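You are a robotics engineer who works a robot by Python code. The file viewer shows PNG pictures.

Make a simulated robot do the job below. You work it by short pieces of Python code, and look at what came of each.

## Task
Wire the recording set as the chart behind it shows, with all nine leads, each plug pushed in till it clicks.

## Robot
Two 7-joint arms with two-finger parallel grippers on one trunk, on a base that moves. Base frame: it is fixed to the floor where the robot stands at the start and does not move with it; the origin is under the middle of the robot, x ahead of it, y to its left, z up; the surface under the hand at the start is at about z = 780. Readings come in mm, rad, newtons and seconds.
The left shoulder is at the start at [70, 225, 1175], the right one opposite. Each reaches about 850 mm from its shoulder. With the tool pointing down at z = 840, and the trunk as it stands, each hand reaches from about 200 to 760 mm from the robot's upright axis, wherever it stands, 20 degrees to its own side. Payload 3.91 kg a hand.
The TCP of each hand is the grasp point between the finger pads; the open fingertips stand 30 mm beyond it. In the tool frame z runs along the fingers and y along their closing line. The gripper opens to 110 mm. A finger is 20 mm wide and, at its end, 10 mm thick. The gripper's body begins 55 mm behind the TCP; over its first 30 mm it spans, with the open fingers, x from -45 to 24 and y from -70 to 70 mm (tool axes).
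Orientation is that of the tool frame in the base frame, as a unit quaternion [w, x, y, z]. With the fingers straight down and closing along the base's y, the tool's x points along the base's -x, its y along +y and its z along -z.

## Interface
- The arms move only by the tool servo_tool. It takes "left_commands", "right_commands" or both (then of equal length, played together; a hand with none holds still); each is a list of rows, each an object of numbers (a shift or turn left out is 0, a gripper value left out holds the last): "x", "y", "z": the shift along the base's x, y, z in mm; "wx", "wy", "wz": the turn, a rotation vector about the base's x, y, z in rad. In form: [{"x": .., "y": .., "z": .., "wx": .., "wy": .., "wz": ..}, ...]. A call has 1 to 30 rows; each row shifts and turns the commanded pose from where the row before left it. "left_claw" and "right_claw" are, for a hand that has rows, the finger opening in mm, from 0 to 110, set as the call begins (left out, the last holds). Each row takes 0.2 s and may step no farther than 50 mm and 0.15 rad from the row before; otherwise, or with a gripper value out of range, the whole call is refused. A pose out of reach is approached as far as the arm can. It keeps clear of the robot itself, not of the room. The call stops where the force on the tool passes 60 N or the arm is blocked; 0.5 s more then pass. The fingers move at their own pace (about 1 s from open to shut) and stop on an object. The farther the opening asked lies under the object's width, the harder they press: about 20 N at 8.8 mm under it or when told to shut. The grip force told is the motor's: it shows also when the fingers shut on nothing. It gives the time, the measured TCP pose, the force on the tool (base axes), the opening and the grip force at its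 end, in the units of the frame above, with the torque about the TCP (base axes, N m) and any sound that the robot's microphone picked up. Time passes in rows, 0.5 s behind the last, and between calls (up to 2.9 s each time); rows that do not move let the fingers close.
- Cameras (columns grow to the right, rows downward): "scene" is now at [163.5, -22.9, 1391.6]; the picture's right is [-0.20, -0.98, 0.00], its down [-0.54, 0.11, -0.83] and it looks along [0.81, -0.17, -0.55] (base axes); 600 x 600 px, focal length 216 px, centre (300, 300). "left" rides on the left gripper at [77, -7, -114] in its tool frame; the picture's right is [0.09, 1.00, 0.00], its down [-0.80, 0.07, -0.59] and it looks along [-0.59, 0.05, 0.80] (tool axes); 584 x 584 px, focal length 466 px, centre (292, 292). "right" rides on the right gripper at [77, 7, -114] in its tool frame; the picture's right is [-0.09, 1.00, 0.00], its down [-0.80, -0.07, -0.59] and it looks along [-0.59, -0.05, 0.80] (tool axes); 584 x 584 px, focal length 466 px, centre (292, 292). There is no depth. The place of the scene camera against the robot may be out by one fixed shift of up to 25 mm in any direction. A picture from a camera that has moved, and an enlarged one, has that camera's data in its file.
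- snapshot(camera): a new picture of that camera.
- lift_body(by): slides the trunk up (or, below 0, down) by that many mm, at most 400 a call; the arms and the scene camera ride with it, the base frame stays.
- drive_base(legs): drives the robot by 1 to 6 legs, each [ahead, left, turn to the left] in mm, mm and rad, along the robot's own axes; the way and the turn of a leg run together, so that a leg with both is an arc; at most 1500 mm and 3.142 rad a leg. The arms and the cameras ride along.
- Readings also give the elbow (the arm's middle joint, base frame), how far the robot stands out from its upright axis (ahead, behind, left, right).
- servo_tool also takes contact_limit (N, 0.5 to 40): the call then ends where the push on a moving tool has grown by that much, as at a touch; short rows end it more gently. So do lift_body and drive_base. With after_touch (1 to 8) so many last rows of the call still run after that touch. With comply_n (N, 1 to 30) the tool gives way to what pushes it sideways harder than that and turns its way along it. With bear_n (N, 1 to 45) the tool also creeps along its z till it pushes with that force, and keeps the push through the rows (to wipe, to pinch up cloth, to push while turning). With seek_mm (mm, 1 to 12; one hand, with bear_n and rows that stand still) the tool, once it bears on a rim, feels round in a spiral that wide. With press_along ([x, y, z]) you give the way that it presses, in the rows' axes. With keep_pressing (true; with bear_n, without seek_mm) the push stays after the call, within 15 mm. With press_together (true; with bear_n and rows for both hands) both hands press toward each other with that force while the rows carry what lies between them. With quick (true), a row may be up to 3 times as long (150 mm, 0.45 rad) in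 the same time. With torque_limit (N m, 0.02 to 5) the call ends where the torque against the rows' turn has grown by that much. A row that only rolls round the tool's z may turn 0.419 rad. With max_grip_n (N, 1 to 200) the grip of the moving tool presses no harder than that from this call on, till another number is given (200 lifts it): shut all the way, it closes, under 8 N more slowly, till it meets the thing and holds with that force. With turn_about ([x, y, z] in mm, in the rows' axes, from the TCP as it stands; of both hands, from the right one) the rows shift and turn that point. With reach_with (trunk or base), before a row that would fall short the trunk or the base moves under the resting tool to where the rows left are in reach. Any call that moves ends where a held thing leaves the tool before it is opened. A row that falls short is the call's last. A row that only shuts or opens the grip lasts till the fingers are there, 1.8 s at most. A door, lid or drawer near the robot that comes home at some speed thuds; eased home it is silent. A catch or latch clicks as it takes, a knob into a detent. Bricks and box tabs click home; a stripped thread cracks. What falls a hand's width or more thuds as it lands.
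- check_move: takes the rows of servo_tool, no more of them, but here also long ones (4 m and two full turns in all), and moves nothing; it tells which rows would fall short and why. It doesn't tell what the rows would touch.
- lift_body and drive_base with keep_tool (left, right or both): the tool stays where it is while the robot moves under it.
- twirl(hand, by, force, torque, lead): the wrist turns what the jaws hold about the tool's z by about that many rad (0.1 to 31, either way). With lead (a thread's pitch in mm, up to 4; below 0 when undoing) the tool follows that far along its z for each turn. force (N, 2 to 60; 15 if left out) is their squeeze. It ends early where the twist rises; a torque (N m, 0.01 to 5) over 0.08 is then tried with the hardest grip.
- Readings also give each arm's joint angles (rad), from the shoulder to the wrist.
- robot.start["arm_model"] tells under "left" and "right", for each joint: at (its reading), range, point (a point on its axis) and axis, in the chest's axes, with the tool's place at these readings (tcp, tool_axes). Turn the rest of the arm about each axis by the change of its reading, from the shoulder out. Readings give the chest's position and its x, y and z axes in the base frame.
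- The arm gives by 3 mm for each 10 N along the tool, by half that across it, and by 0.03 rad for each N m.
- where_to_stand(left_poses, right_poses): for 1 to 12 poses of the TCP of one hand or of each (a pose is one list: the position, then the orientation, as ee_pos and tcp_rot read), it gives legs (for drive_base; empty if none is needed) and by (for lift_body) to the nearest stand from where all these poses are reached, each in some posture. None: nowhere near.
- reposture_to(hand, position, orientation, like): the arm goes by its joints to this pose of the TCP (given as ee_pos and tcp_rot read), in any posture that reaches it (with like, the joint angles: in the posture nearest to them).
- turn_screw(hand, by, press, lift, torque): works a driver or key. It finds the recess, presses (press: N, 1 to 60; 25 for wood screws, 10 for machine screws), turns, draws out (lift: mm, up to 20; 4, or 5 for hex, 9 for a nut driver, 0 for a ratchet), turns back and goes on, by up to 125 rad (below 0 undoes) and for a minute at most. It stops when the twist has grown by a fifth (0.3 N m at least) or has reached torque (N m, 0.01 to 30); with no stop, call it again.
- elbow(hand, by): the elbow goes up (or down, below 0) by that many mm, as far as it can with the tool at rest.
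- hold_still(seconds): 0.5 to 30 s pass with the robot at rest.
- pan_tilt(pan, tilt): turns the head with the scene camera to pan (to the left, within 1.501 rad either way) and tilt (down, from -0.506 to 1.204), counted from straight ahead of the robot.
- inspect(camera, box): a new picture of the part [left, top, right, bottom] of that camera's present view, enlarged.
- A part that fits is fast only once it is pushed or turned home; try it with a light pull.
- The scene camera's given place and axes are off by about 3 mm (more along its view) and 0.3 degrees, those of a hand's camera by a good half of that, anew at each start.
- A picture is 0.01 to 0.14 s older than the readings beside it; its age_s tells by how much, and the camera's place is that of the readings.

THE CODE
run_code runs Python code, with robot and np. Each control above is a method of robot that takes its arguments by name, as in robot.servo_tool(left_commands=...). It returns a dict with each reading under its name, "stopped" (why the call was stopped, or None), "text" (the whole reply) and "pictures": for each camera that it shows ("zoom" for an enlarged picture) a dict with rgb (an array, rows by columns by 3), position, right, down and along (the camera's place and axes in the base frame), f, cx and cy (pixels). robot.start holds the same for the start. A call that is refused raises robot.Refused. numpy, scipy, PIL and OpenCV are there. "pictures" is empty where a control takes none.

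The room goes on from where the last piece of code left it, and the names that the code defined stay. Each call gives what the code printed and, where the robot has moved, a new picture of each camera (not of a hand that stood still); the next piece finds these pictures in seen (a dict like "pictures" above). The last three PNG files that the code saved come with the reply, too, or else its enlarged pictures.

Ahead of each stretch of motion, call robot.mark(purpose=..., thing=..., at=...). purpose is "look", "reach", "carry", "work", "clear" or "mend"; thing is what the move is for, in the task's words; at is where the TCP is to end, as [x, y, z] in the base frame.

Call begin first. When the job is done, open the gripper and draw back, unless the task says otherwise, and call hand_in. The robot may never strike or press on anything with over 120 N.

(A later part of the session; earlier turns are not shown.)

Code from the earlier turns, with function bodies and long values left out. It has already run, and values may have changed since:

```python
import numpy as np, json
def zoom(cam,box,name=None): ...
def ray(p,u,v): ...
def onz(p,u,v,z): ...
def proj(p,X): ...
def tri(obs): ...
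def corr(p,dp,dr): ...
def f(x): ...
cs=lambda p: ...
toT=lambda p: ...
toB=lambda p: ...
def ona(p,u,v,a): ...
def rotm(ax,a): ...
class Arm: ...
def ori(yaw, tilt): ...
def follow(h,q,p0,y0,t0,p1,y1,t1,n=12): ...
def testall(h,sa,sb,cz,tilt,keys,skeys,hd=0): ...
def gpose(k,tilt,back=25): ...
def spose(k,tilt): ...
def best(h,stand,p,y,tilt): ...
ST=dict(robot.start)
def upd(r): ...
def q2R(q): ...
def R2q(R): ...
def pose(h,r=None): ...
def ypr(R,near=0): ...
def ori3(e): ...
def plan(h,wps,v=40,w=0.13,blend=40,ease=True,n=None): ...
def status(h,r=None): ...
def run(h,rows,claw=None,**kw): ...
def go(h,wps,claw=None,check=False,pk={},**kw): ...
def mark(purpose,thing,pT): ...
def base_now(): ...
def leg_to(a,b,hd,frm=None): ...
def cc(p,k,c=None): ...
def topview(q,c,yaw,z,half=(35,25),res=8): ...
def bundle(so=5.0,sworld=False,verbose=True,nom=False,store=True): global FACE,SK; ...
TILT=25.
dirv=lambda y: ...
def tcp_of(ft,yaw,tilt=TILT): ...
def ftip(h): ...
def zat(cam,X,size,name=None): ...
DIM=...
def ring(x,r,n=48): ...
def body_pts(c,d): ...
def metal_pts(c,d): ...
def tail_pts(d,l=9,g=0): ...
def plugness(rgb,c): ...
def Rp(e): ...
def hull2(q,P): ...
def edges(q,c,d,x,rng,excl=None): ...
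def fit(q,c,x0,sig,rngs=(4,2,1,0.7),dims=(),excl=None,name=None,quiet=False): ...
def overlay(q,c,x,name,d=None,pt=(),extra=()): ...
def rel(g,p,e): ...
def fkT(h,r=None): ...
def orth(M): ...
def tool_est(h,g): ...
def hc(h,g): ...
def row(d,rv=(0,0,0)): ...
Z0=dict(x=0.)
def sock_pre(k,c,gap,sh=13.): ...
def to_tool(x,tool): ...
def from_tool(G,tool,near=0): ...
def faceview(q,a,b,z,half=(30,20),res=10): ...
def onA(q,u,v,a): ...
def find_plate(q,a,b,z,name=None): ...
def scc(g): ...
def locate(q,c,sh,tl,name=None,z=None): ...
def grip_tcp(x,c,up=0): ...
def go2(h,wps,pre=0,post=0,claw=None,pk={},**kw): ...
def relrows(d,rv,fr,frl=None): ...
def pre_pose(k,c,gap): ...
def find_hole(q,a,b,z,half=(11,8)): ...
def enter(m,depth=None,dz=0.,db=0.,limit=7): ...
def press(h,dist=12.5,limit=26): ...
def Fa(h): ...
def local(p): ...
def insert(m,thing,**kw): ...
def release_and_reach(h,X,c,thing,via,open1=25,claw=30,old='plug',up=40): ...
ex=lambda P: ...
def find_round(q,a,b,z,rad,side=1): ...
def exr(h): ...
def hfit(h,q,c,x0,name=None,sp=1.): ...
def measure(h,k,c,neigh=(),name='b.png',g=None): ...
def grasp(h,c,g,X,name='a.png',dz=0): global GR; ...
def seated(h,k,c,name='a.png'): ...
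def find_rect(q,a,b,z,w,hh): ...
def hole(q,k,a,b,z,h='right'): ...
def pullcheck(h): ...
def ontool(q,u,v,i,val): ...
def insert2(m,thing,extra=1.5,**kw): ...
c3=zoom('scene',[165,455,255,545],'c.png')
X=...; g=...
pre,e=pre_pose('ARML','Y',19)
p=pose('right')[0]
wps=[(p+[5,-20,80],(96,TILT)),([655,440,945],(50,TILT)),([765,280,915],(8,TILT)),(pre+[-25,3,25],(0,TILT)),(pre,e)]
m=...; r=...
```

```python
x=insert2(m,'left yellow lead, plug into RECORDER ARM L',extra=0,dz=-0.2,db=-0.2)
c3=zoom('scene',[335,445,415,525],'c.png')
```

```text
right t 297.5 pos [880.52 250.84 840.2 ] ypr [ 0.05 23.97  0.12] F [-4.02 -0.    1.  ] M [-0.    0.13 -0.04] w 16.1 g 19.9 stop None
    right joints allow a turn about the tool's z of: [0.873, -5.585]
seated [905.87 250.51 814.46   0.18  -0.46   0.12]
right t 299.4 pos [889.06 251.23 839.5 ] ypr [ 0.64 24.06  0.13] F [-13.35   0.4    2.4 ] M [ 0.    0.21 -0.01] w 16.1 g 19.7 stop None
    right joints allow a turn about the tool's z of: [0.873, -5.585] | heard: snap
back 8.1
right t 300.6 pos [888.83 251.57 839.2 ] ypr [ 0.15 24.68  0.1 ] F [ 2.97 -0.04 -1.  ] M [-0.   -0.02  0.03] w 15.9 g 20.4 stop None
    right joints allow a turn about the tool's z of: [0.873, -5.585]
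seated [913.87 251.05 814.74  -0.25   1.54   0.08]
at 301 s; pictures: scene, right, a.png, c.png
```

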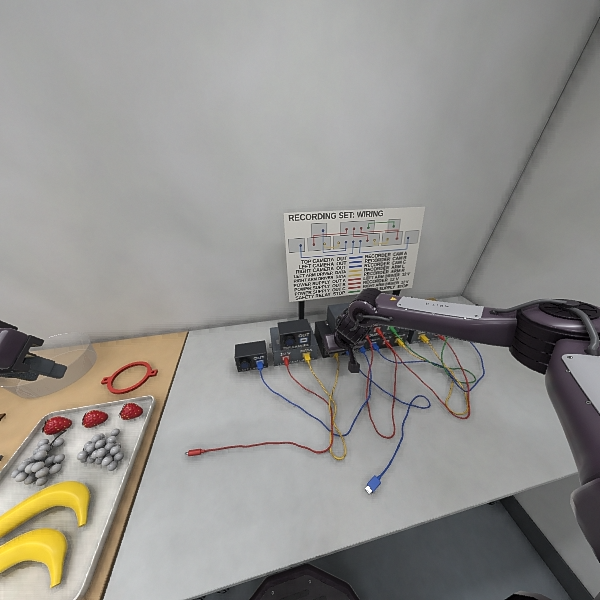

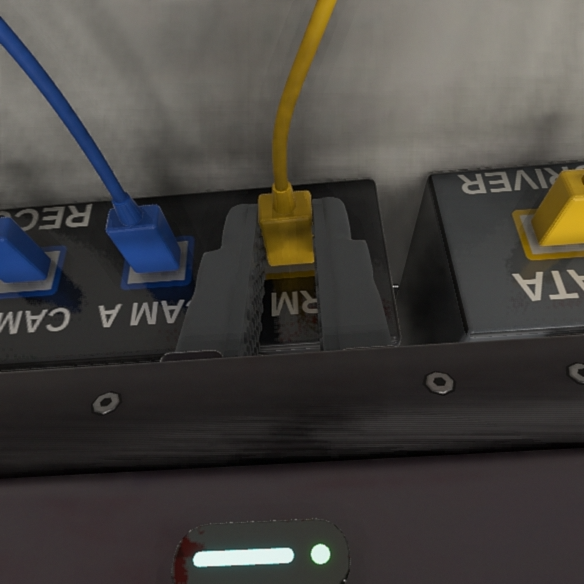

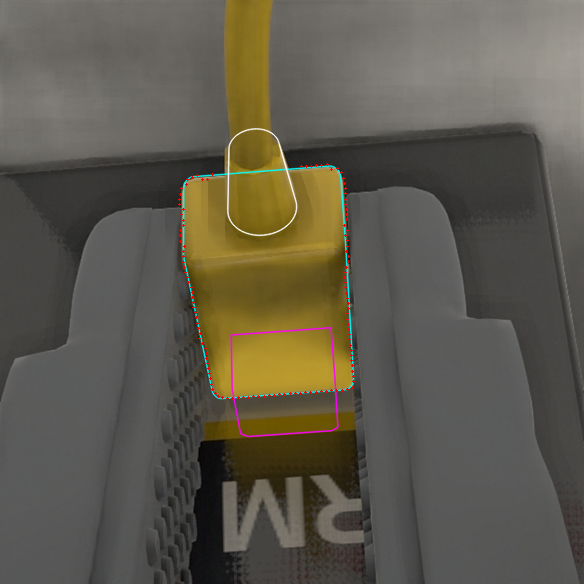

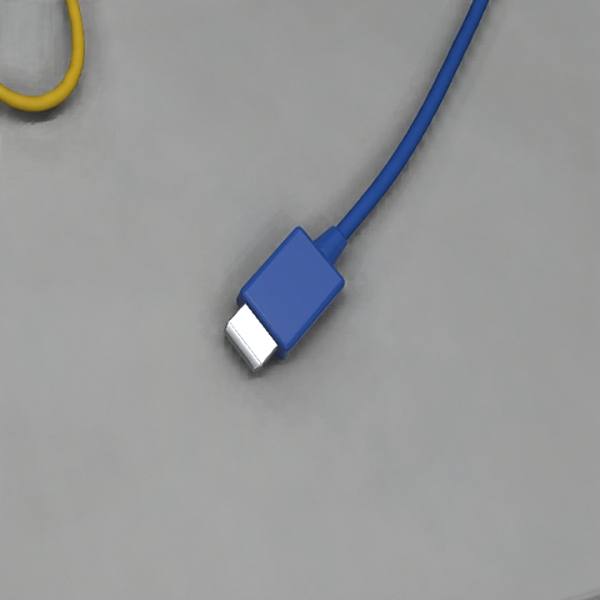

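```python
X=locate(scc(c3),'B',(261,327),(341,234),'b.png')
pre=grip_tcp(X,'B',40)
g,X=release_and_reach('right',X,'B','front blue lead, second plug',[([730,245,925],(50,TILT)),(pre+[35,-10,35],(X[3]-12,TILT))],open1=28,claw=28,old='left yellow lead, second plug')
print(ST['right_joint angles'],toT(ST['right_elbow']))
```

```text
fit B [551.97 288.94 784.95 114.54   0.    -0.  ] n 120 med res 0.26
19 every row is in reach
right t 301.6 pos [887.14 250.04 840.4 ] ypr [ 0.16 24.19  0.13] F [-0.15 -1.11 -0.1 ] M [ 0.   -0.03  0.01] w 27.9 g 0.1 stop None
    right joints allow a turn about the tool's z of: [0.873, -5.585]
right t 305.8 pos [563.1  264.14 852.6 ] ypr [114.77  25.42  -0.24] F [-0.06  0.19  0.1 ] M [ 0.02 -0.    0.01] w 27.9 g 0.0 stop None
    right joints allow a turn about the tool's z of: [2.618, -3.316]
fit B [553.04 292.11 784.76 114.01  -0.    -0.  ] n 125 med res 0.045
[1.559, 1.438, -1.883, 2.281, -1.148, 0.197, 0.389] [ 403.99  -30.91 1170.9 ]
at 306 s; pictures: scene, right, b.png, a.png
```

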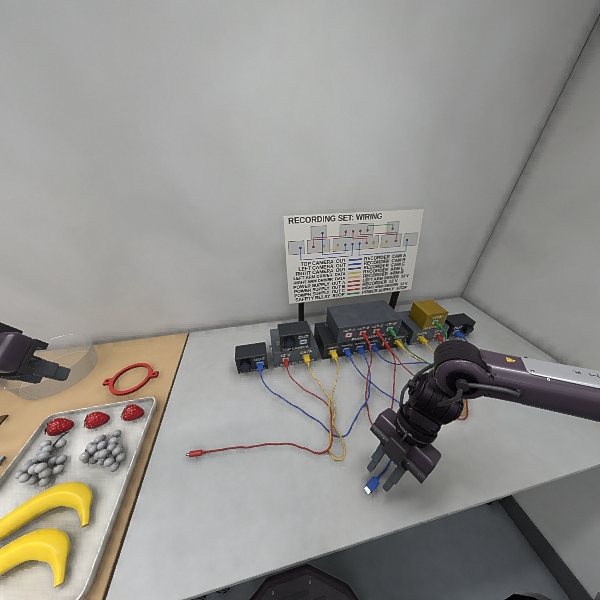

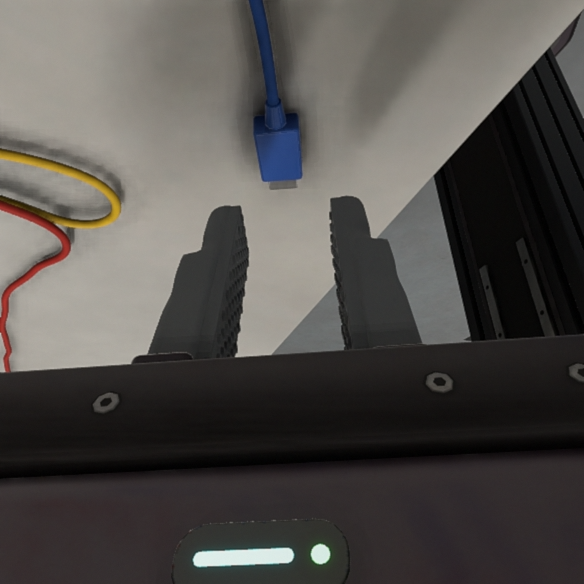

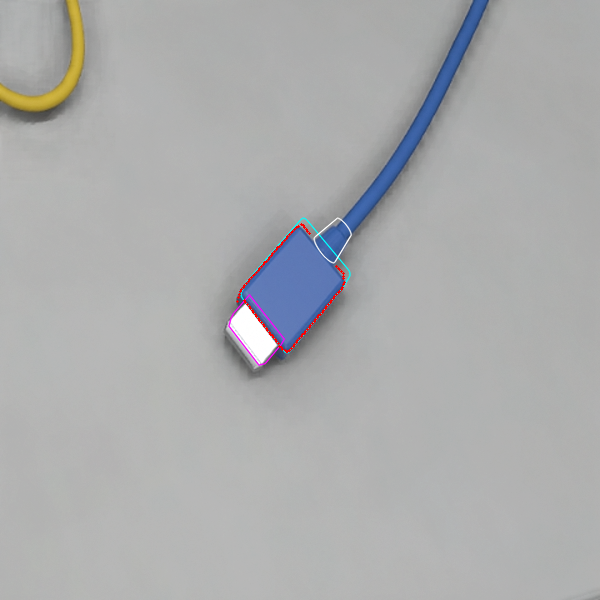

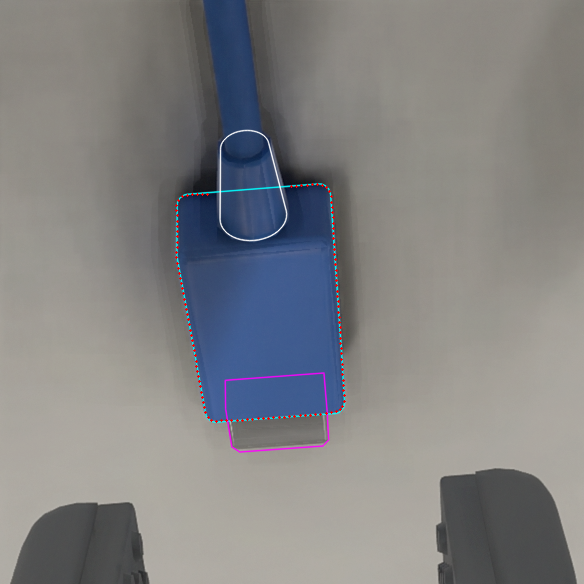

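```python
x=grasp('right','B',g,X,dz=0)
pre,e=pre_pose('TOP','B',19);pre[1]+=0.8;print(pre,e)
p=pose('right')[0]
wps=[(p+[15,-5,65],(106,TILT)),([690,300,935],(45,TILT)),(pre+[-50,-5,12],(4,TILT)),(pre,e)]
r=go('right',wps,check=True)
if 'every row' in r['text'] and 15<ST['right_width']<17.5:
    mark('carry','front blue lead, plug to TOP CAMERA OUT',pre+[30,0,0])
    r=go2('right',wps,pk=dict(v=34))
    m=measure('right','TOP','B',[])
```

```text
descend [  1.06   3.87 -40.26] [-0.51 -0.01 -0.73]
right t 307.0 pos [565.18 269.5  812.5 ] ypr [114.11  25.11   0.09] F [ 0.01 -0.63 -0.4 ] M [ 0.02 -0.03  0.  ] w 27.9 g 0.1 stop None
    right joints allow a turn about the tool's z of: [2.618, -3.316]
right t 307.9 pos [564.14 268.83 812.5 ] ypr [113.96  24.87   0.05] F [-0.19 -0.06  0.7 ] M [0.02 0.02 0.  ] w 16.0 g 19.7 stop None
    right joints allow a turn about the tool's z of: [2.618, -3.316]
in grip [553.91 293.22 784.51 114.1   -0.12  -0.01] expected [553.78 293.06 784.31 113.95  -0.14   0.05]
shoulder from tip centre [13.59 -0.22  0.01] tip centre z 784.5
[858.24 357.02 912.16] [-0.18 24.98  0.07]
19 every row is in reach
right t 312.3 pos [857.93 357.89 910.7 ] ypr [-0.18 24.73 -0.06] F [ 0.17 -1.11  0.6 ] M [ 0.02 -0.03  0.01] w 16.0 g 20.0 stop None
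    right joints allow a turn about the tool's z of: [0.524, -5.934]
plug [884.4  358.03 882.85  -0.09  -0.15  -0.15] from grip [884.3  358.02 883.01  -0.11  -0.18  -0.1 ]
hole [355.64 885.33  13.33   5.67]
socket [912.5  355.64 885.33] socket - tip [19.1  -2.37  2.5 ]
at 312 s; pictures: scene, right, a.png, b.png
```

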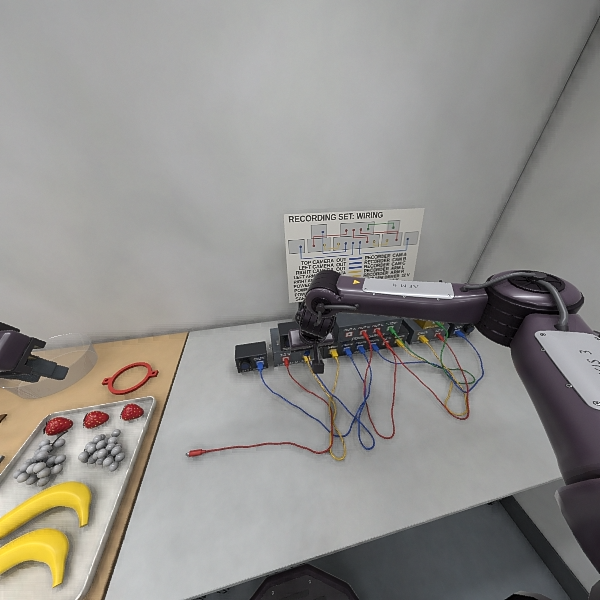

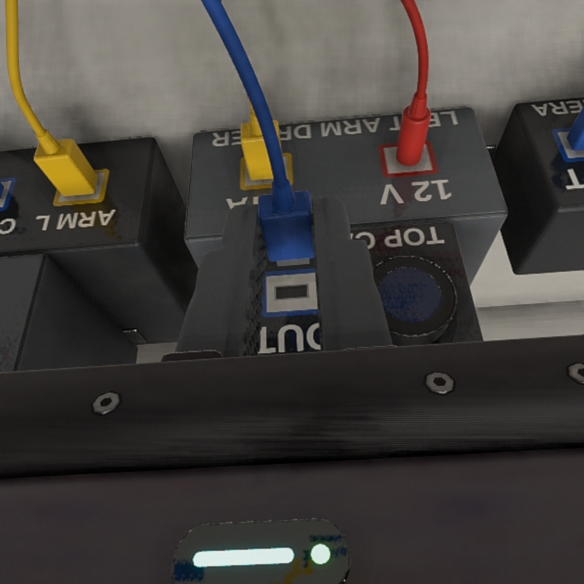

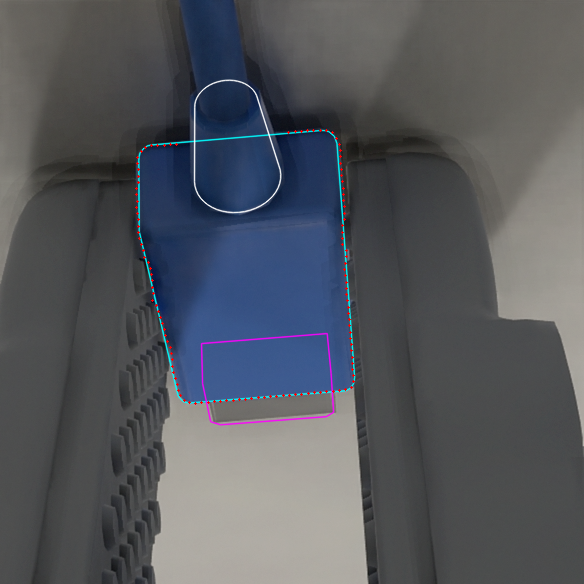

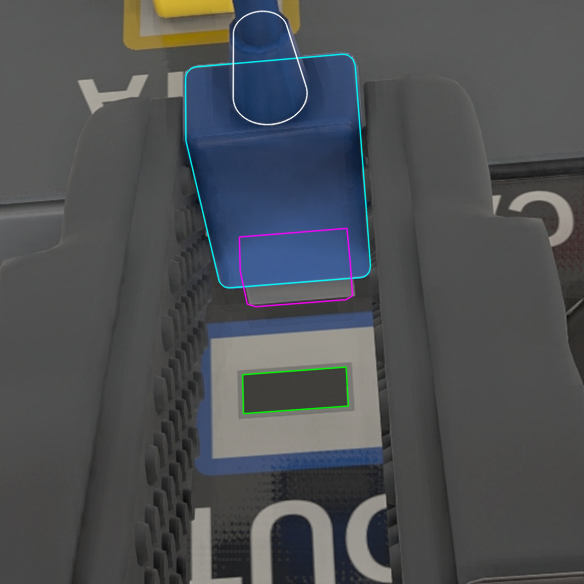

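```python
mark('work','front blue lead, plug into TOP CAMERA OUT',m['g']['tool'][0]+m['S']-m['x'][:3])
r=enter(m,depth=6,limit=8,dz=-0.5,db=-0.2)
x=seated('right','TOP','B')
```

```text
right t 314.2 pos [882.17 355.31 914.  ] ypr [ 0.03 24.67  0.12] F [-5.64  1.35 -0.2 ] M [0.01 0.14 0.01] w 16.0 g 19.8 stop None
    right joints allow a turn about the tool's z of: [0.524, -5.934]
seated [907.23 355.38 886.37   0.02  -0.45  -0.02]
at 314 s; pictures: scene, right, a.png
```

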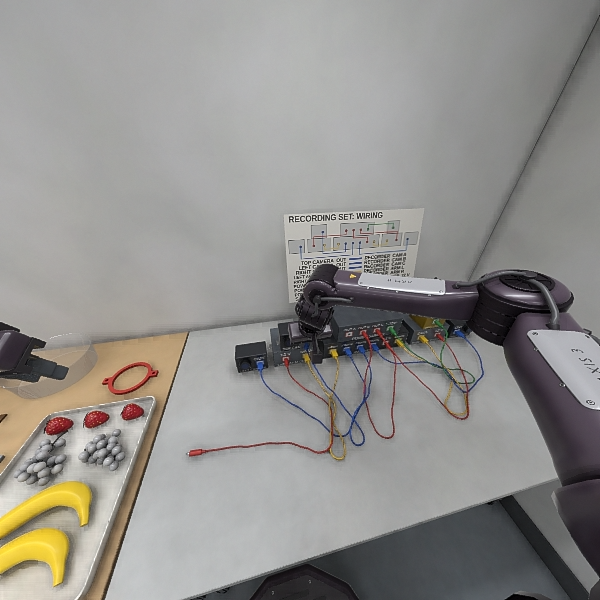

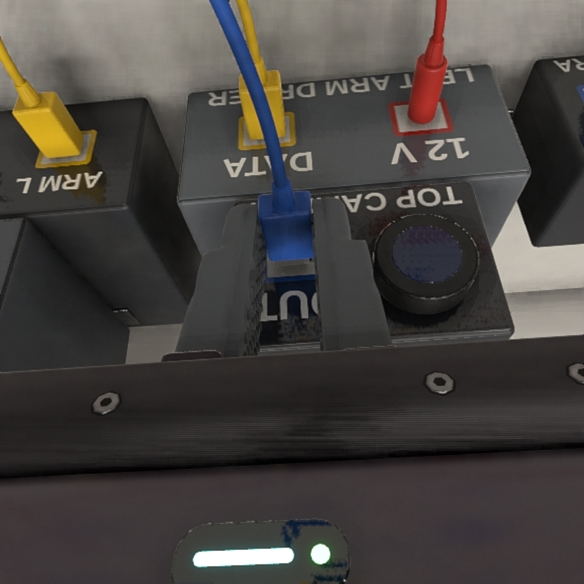

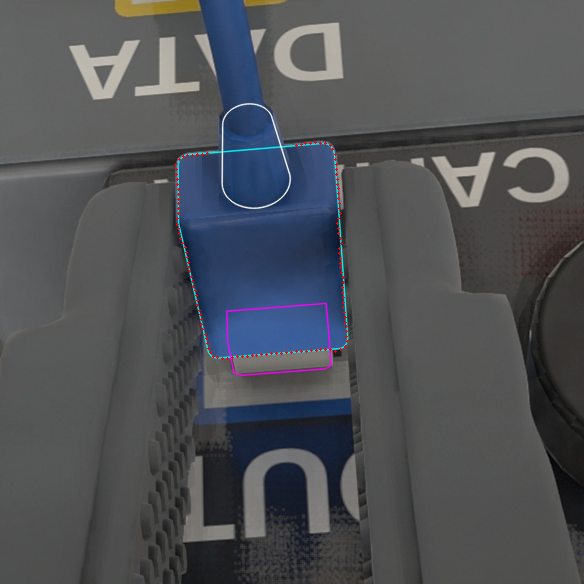

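```python
mark('mend','front blue lead, plug off the upper rim of TOP CAMERA OUT',pose('right')[0]+[1,0,-1.9])
r=run('right',[row([-2.8,0,-.4]),row([-.6,0,-1.1]),row([.6,0,-.5]),row([1.5,0,0]),row([1.5,0,0])],contact_limit=12)
x=seated('right','TOP','B')
```

```text
right t 315.6 pos [882.1  355.81 910.9 ] ypr [-0.25 25.02  0.24] F [-2.31 -0.37  2.5 ] M [0.   0.   0.02] w 16.0 g 19.9 stop None
    right joints allow a turn about the tool's z of: [0.524, -5.934]
seated [908.16 355.53 882.78  -0.1   -1.74   0.16]
at 316 s; pictures: scene, a.png
```

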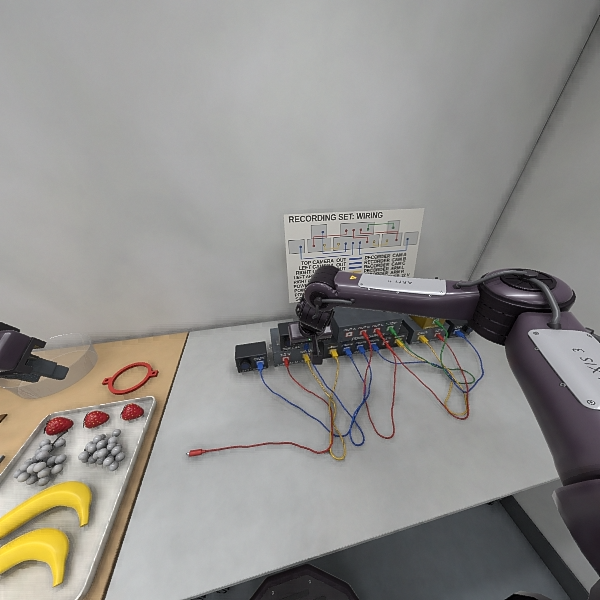

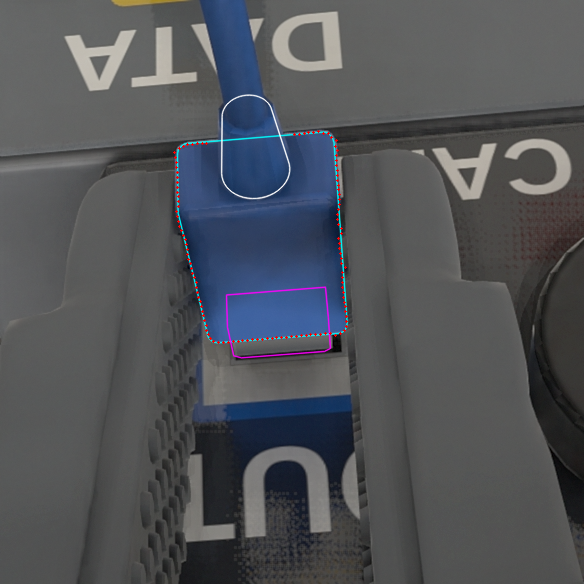

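```python
mark('work','front blue lead, plug into TOP CAMERA OUT',pose('right')[0]+[7,0,0.5])
r=run('right',[row([12/8,0.3/8,-0.1/8],[0,-0.013/8,0])]*8,contact_limit=26)
if 'heard' in r['text']: r=pullcheck('right')
x=seated('right','TOP','B')
c3=zoom('scene',[165,420,235,490],'c.png')
```

```text
right t 317.5 pos [890.07 356.32 911.7 ] ypr [-0.   24.66  0.25] F [-14.83  -0.22   2.3 ] M [ 0.    0.33 -0.02] w 16.0 g 20.3 stop None
    right joints allow a turn about the tool's z of: [0.524, -5.934] | heard: snap
back 8.8
right t 318.6 pos [889.75 356.32 911.4 ] ypr [-0.02 25.4   0.13] F [ 4.38  2.34 -3.6 ] M [ 0.04 -0.05  0.03] w 15.9 g 20.3 stop None
    right joints allow a turn about the tool's z of: [0.524, -5.934]
seated [915.81 356.33 883.69  -0.09  -1.     0.08]
at 319 s; pictures: scene, right, a.png, c.png
```

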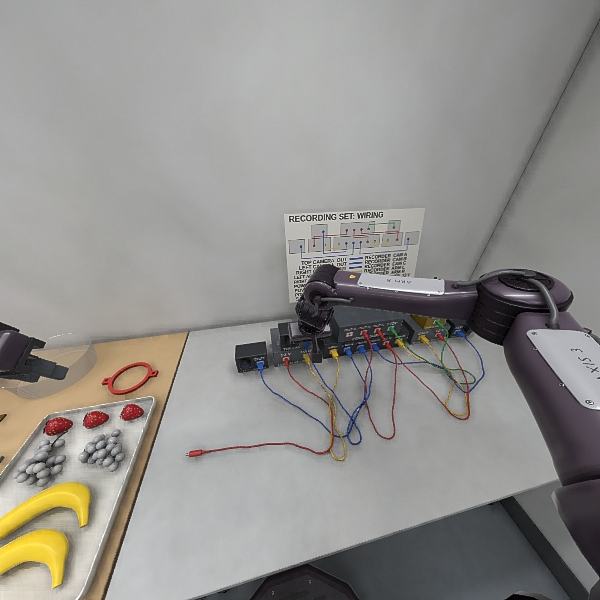

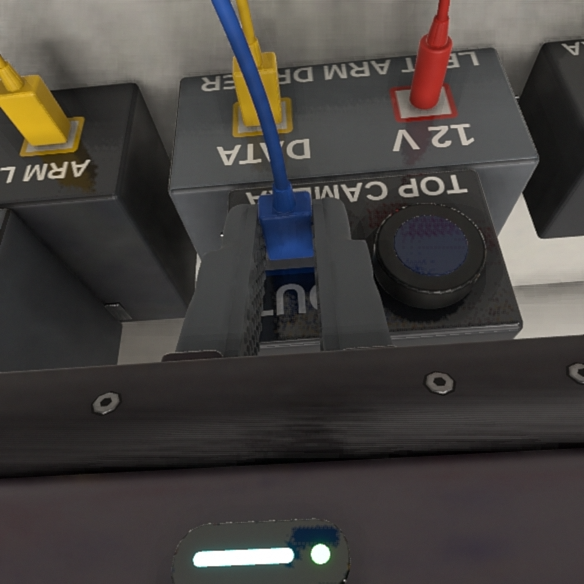

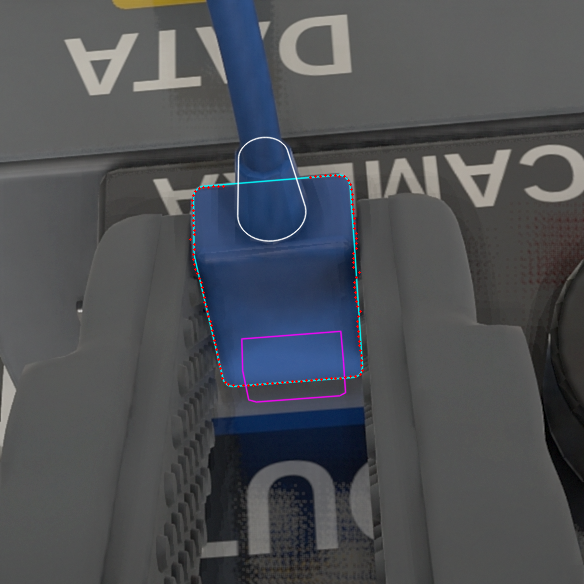

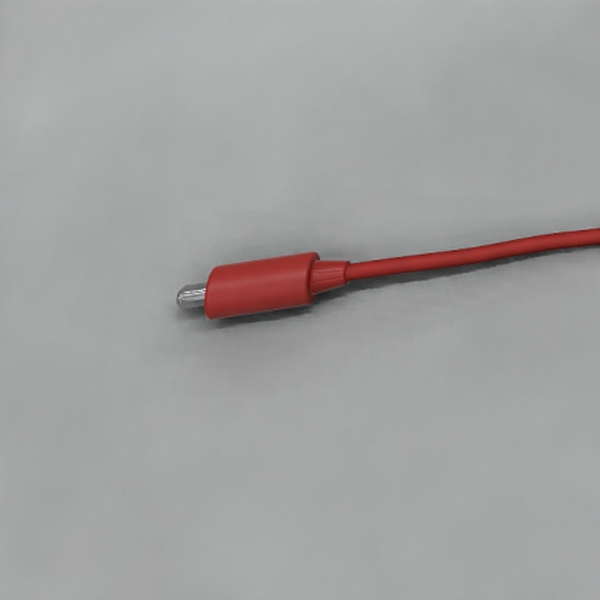

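```python
X=locate(scc(c3),'R',(207,293),(350,272),'b.png')
pre=grip_tcp(X,'R',40)
g,X=release_and_reach('right',X,'R','far left red lead, second plug',[([770,480,960],(35,TILT)),(pre+[12,-45,40],(X[3]-10,TILT))],open1=25,claw=25,old='front blue lead, second plug')
c4=zoom('scene',[270,340,410,480],'c.png')
```

```text
fit R [698.9  681.93 786.07  85.98  -0.     0.  ] n 122 med res 0.201
16 every row is in reach
right t 320.8 pos [890.36 355.78 910.8 ] ypr [ 0.04 25.18 -0.03] F [-0.6  -0.42  0.1 ] M [ 0.01  0.03 -0.01] w 25.0 g 0.1 stop None
    right joints allow a turn about the tool's z of: [0.524, -5.934]
right t 324.5 pos [694.32 656.07 852.2 ] ypr [85.49 24.91  0.5 ] F [-0.15 -0.48  0.  ] M [ 0.01  0.03 -0.01] w 25.0 g 0.1 stop None
    right joints allow a turn about the tool's z of: [1.745, -3.316]
fit R [700.99 681.63 786.07  86.06  -0.     0.  ] n 120 med res 0.009
at 324 s; pictures: scene, right, b.png, a.png, c.png
```

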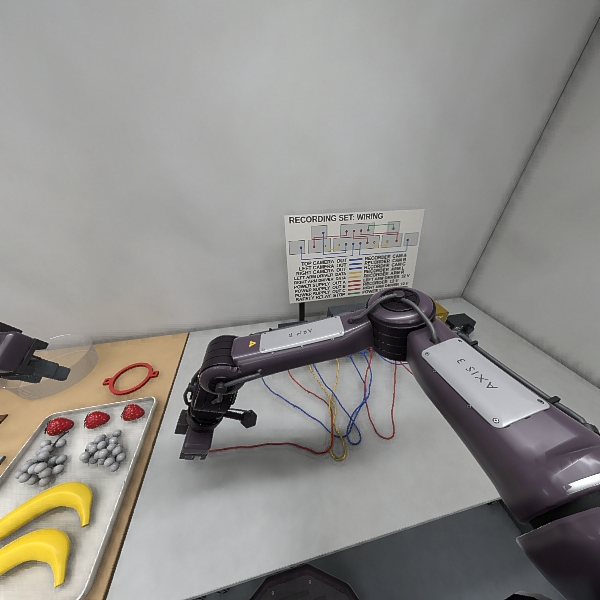

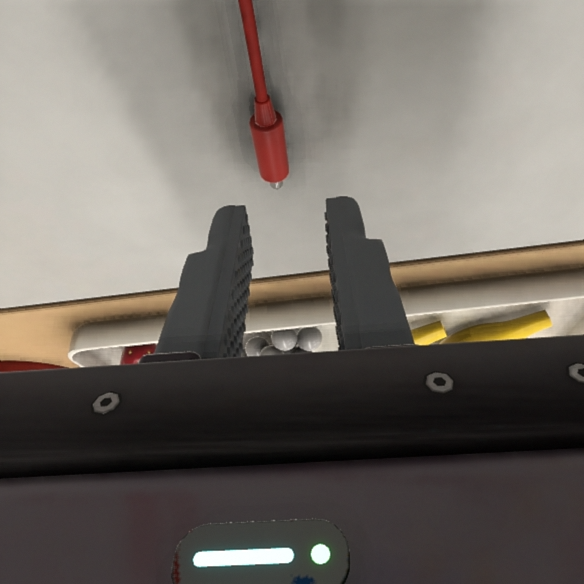

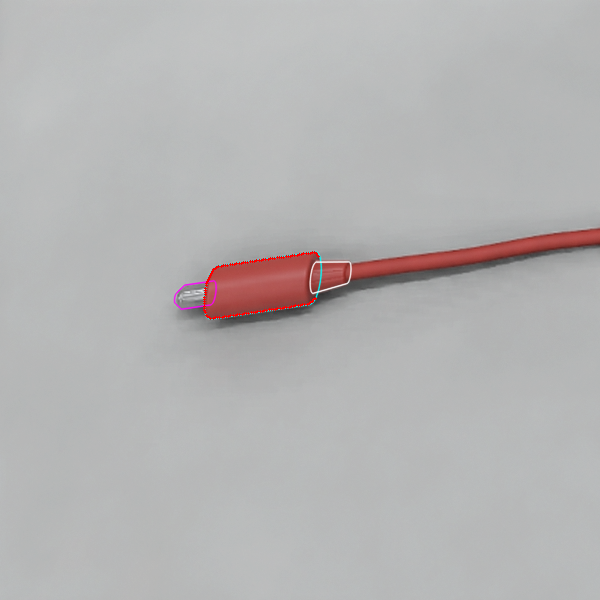

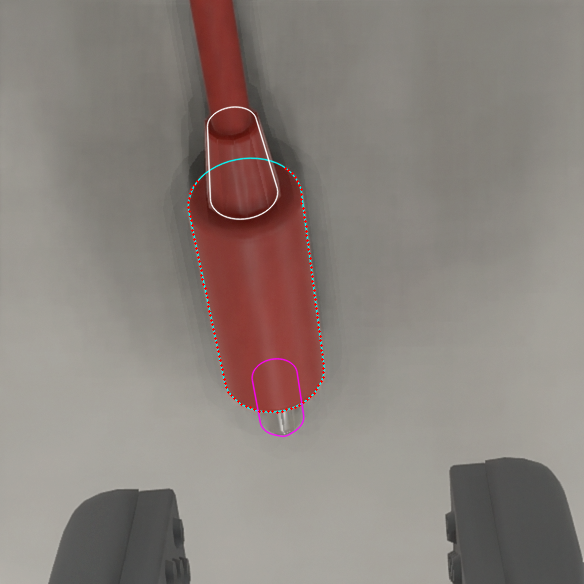

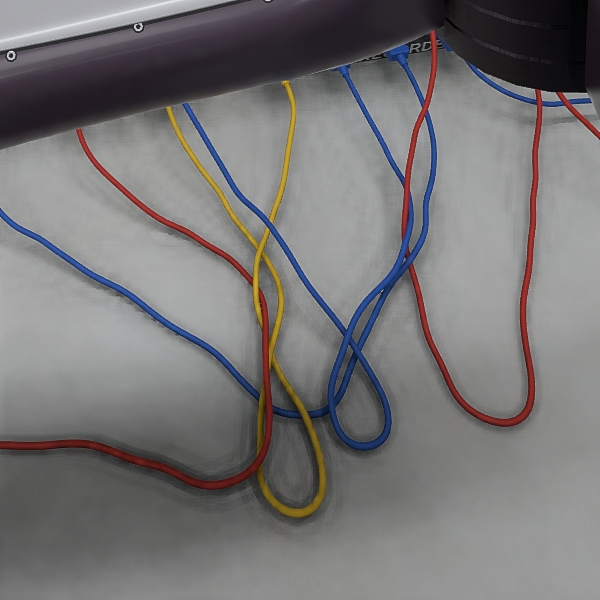

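```python
x=grasp('right','R',g,X,dz=0.)
pre,e=pre_pose('OUTA','R',19);pre[1]+=1.2;print(pre,e)
p=pose('right')[0]
wps=[(p+[0,-20,85],(80,TILT)),([720,410,975],(40,TILT)),([770,220,950],(5,TILT)),(pre+[-30,0,10],(0,TILT)),(pre,e)]
r=go('right',wps,check=True)
if 'every row' in r['text'] and 9<ST['right_width']<13:
    mark('carry','far left red lead, plug to POWER SUPPLY OUT A',pre+[30,0,0])
    r=go2('right',wps,pk=dict(v=36))
    m=measure('right','OUTA','R',[])
```

```text
descend [  5.35  -0.08 -40.49] [ 0.04 -0.38  0.33]
right t 325.8 pos [698.04 653.86 812.6 ] ypr [86.19 24.83 -0.01] F [-0.41 -0.03  0.1 ] M [ 0.04 -0.01 -0.02] w 25.0 g 0.0 stop None
    right joints allow a turn about the tool's z of: [2.094, -2.967]
right t 326.7 pos [697.88 654.02 812.7 ] ypr [86.19 24.83 -0.01] F [-0.06  0.19 -0.5 ] M [-0.01  0.04  0.02] w 11.3 g 20.5 stop None
    right joints allow a turn about the tool's z of: [2.094, -2.967]
in grip [698.92 680.2  787.29  86.94  -0.18   0.01] expected [699.16 680.04 786.99  86.21  -0.17   0.01]
shoulder from tip centre [13.65  0.08  1.23] tip centre z 786.1
[857.67 202.28 910.91] [-0.73 25.01  0.  ]
18 every row is in reach
right t 331.1 pos [857.21 201.   911.5 ] ypr [-0.56 25.2  -0.02] F [-0.29  0.22  0.4 ] M [0.01 0.03 0.01] w 11.3 g 20.4 stop None
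    right joints allow a turn about the tool's z of: [0.698, -5.411]
plug [883.69 201.03 885.88   0.32   0.06  -0.04] from grip [883.64 201.   885.94   0.18   0.19  -0.04]
hole [201.29 885.65   6.51   6.51]
socket [912.5  201.29 885.65] socket - tip [19.31  0.21 -0.24]
at 331 s; pictures: scene, right, a.png, b.png
```

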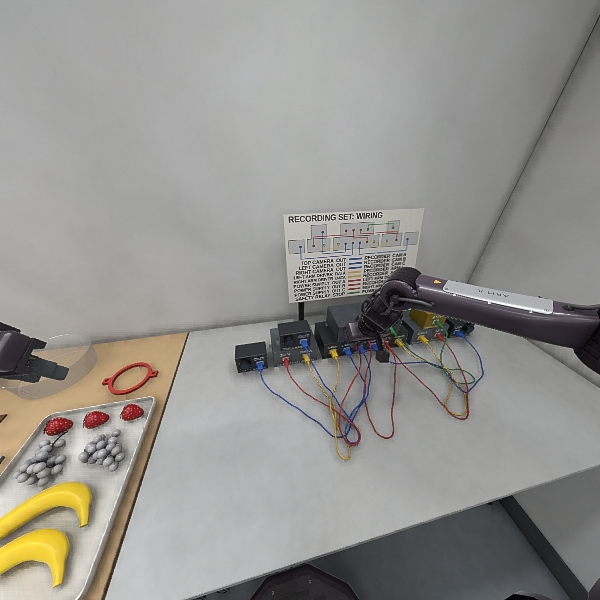

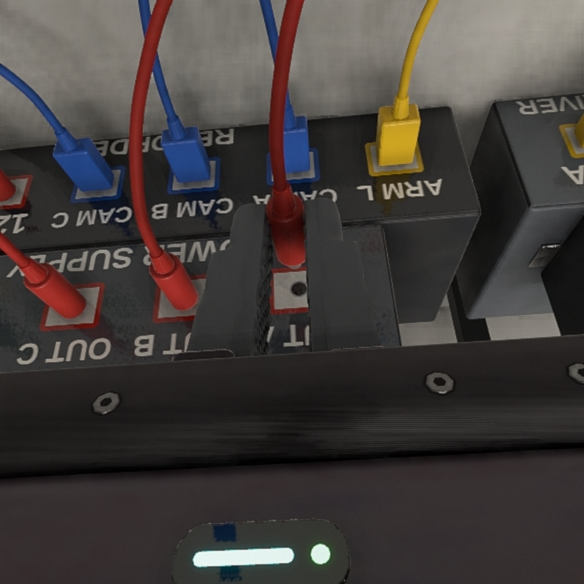

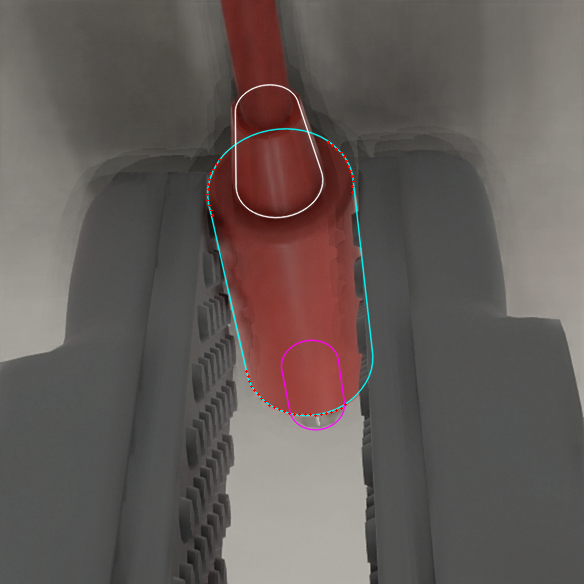

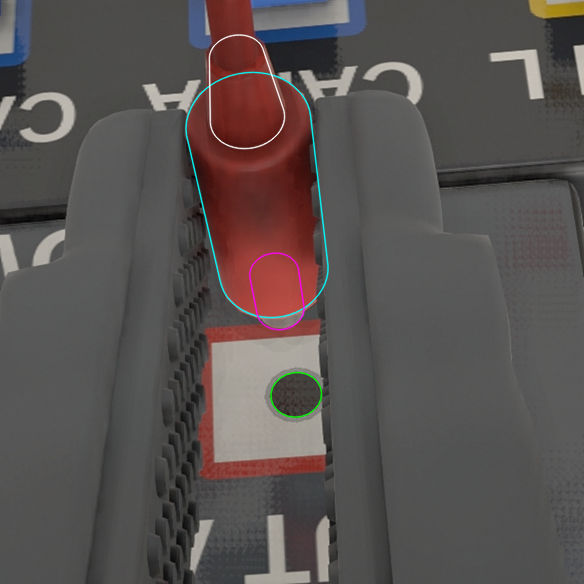

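```python
x=insert2(m,'far left red lead, plug into POWER SUPPLY OUT A',extra=0.8,dz=0.,db=0)
```

```text
right t 333.0 pos [881.72 200.41 911.6 ] ypr [-0.91 24.75 -0.02] F [-6.07 -0.49  0.3 ] M [-0.01  0.1  -0.04] w 11.2 g 20.3 stop None
    right joints allow a turn about the tool's z of: [0.873, -5.411]
seated [907.51 201.3  885.31  -0.12  -0.38  -0.08]
right t 334.9 pos [887.31 201.37 910.9 ] ypr [-0.68 24.56 -0.46] F [-18.29   0.93   4.5 ] M [0.06 0.44 0.06] w 11.0 g 19.7 stop None
    right joints allow a turn about the tool's z of: [0.873, -5.411] | heard: snap
back 10.4
right t 336.0 pos [886.84 201.21 910.4 ] ypr [-1.05 25.45  0.02] F [ 3.62 -1.62 -0.8 ] M [-0.06 -0.04 -0.05] w 11.1 g 20.0 stop None
    right joints allow a turn about the tool's z of: [0.873, -5.411]
seated [913.22 201.61 884.74  -0.49   0.92   0.  ]
at 336 s; pictures: scene, right, a.png
```

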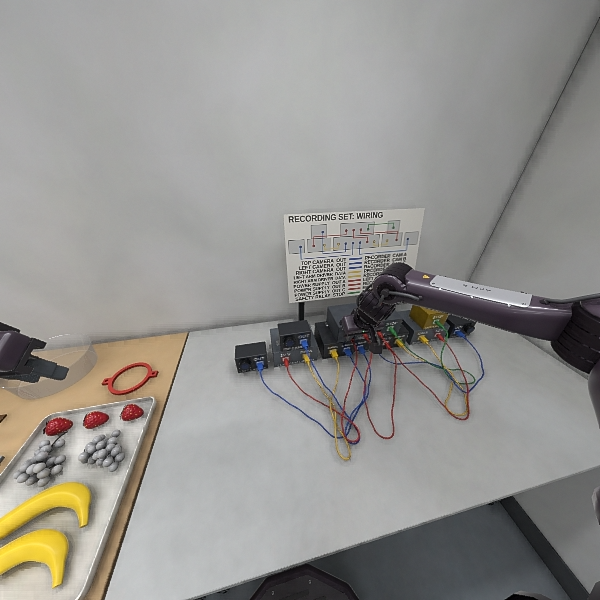

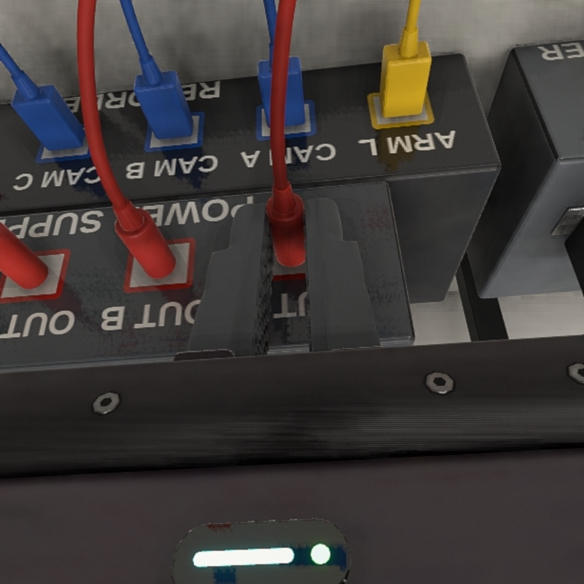

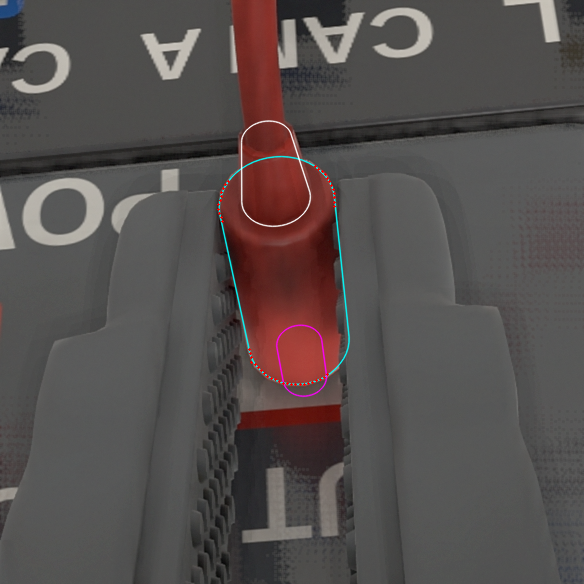

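```python
p=pose('right')[0];end=np.array([700,20,1090.])
wps=[(p+[-28,0,50],(0,TILT)),(end,(0,TILT))]
r=go('right',wps,check=True)
if 'every row' in r['text']:
    mark('clear','far left red lead, second plug',end)
    run('right',[Z0],claw=24)
    rows,Z=plan('right',wps)
    upd(robot.servo_tool(right_commands=rows[:4]));r=run('right',rows[4:],claw=110)
    zoom('scene',[225,305,345,425],'a.png');zoom('scene',[315,290,425,400],'b.png');zoom('scene',[385,285,495,395],'c.png')
```

```text
11 right hand would fall short: row 9, 10, 11 (row 9: joint 3, 5 at its end (1 is at the shoulder); short by 31.0 mm and 0.0 rad; another posture of the arm reaches the last pose; with reach_with the robot looks for a place from which the rows are in reach)
at 336 s; pictures: scene
```

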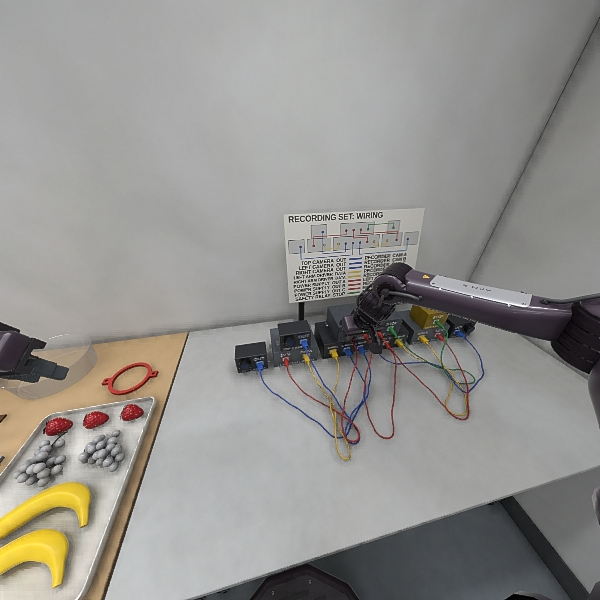

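```python
for end,e in[((715,40,1060),(0,30)),((720,60,1040),(0,30)),((730,100,1040),(0,25))]:
    wps=[(p+[-28,0,50],(0,TILT)),(np.array(end,float),e)]
    r=go('right',wps,check=True)
    if 'every row' in r['text']:
        mark('clear','far left red lead, second plug',end)
        run('right',[Z0],claw=24)
        rows,Z=plan('right',wps)
        upd(robot.servo_tool(right_commands=rows[:4]));r=run('right',rows[4:],claw=110)
        zoom('scene',[225,305,345,425],'a.png');zoom('right',[250,20,584,354],'b.png');zoom('right',[0,20,334,354],'c.png')
        break
```

```text
10 every row is in reach
right t 337.2 pos [884.31 201.19 910.4 ] ypr [-0.92 24.97  0.02] F [-0.41  0.28 -1.1 ] M [ 0.01  0.03 -0.02] w 24.3 g 0.1 stop None
    right joints allow a turn about the tool's z of: [0.873, -5.411]
right t 341.2 pos [ 715.62   38.79 1059.  ] ypr [ 0.16 30.12 -0.32] F [-0.16  0.47  0.1 ] M [-0.02 -0.03  0.04] w 109.8 g 0.0 stop None
    right joints allow a turn about the tool's z of: [1.047, -4.887]
at 341 s; pictures: scene, right, a.png, b.png, c.png
```

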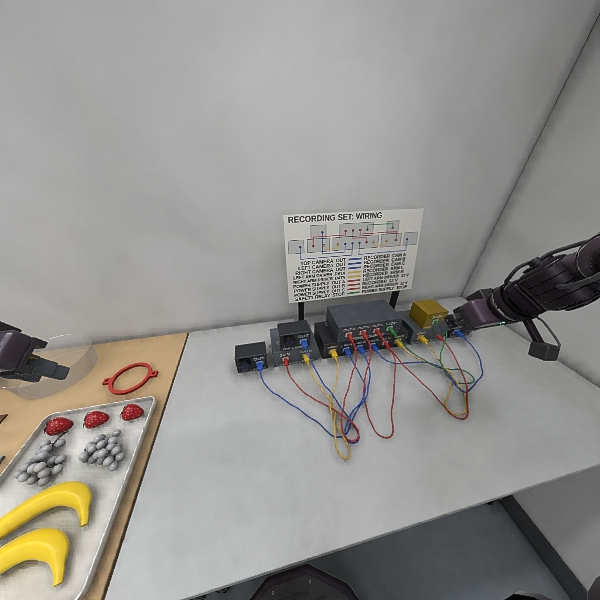

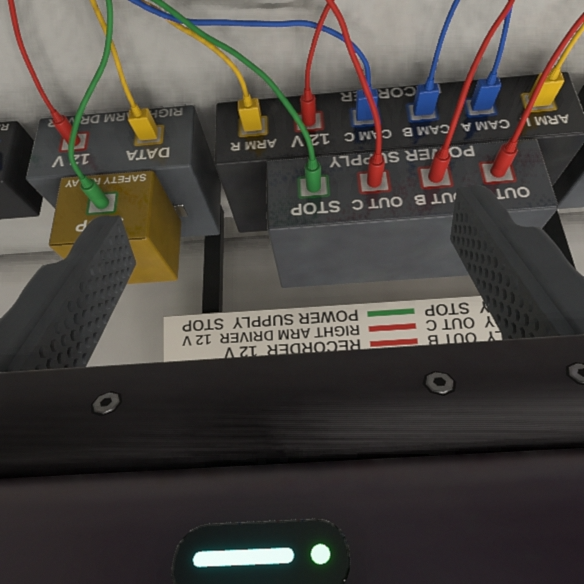

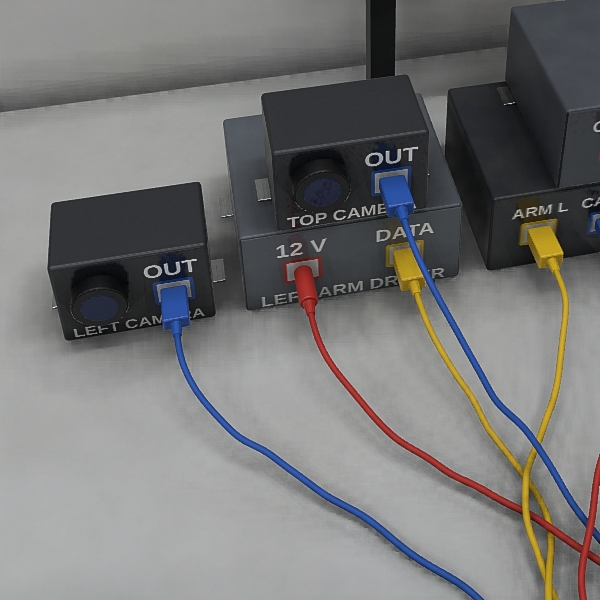

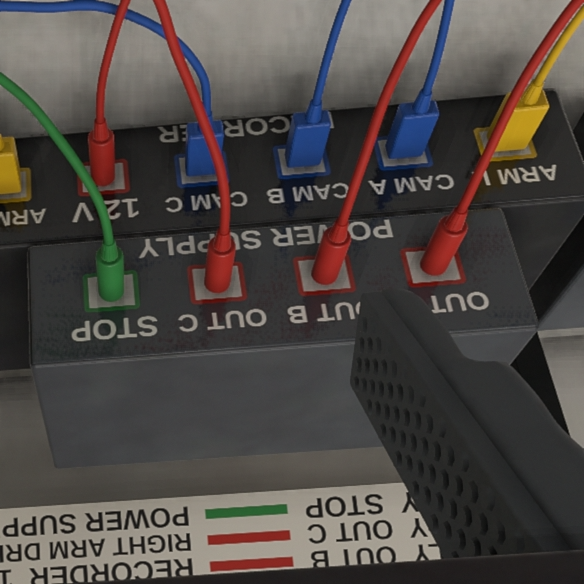

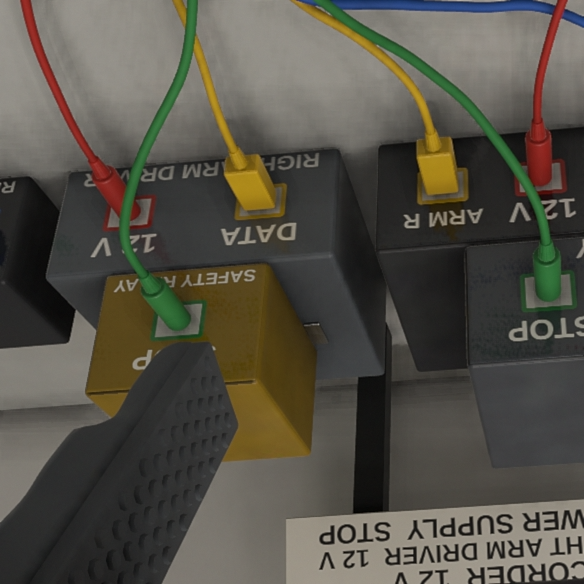

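```python
zoom('scene',[415,300,495,380],'a.png');zoom('scene',[278,200,428,350],'b.png');zoom('scene',[245,305,420,480],'c.png')
print(ST['left_width'],ST['right_width'],pose('left')[0],pose('right')[0])
```

```text
30.0 109.8 [ 735.85  841.63 1089.9 ] [ 715.62   38.79 1059.  ]
at 341 s; pictures: a.png, b.png, c.png
```

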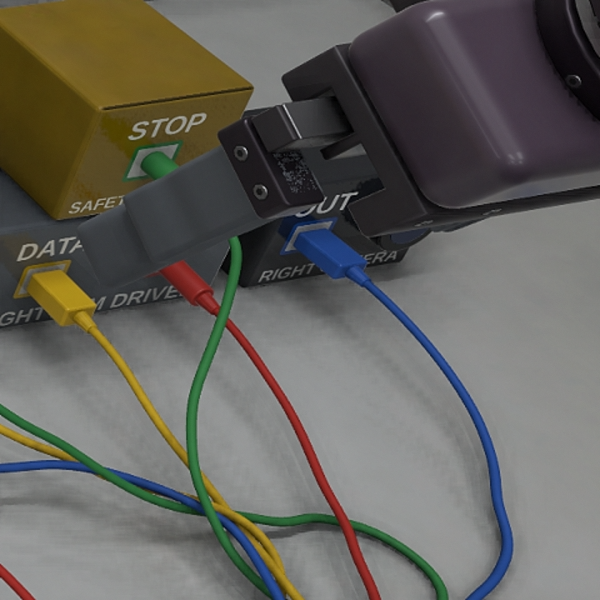

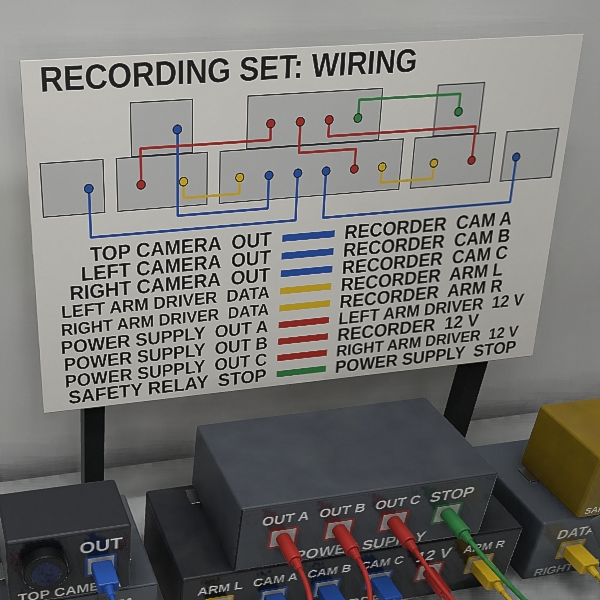

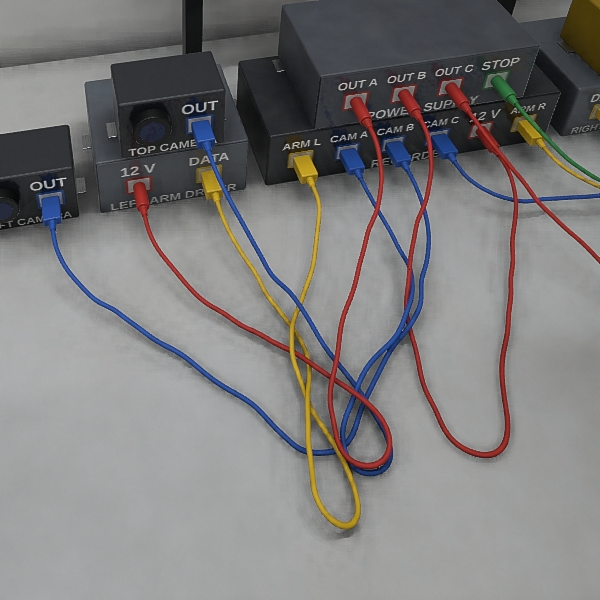

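Request:
hand_in()

```text
Handed in.
```

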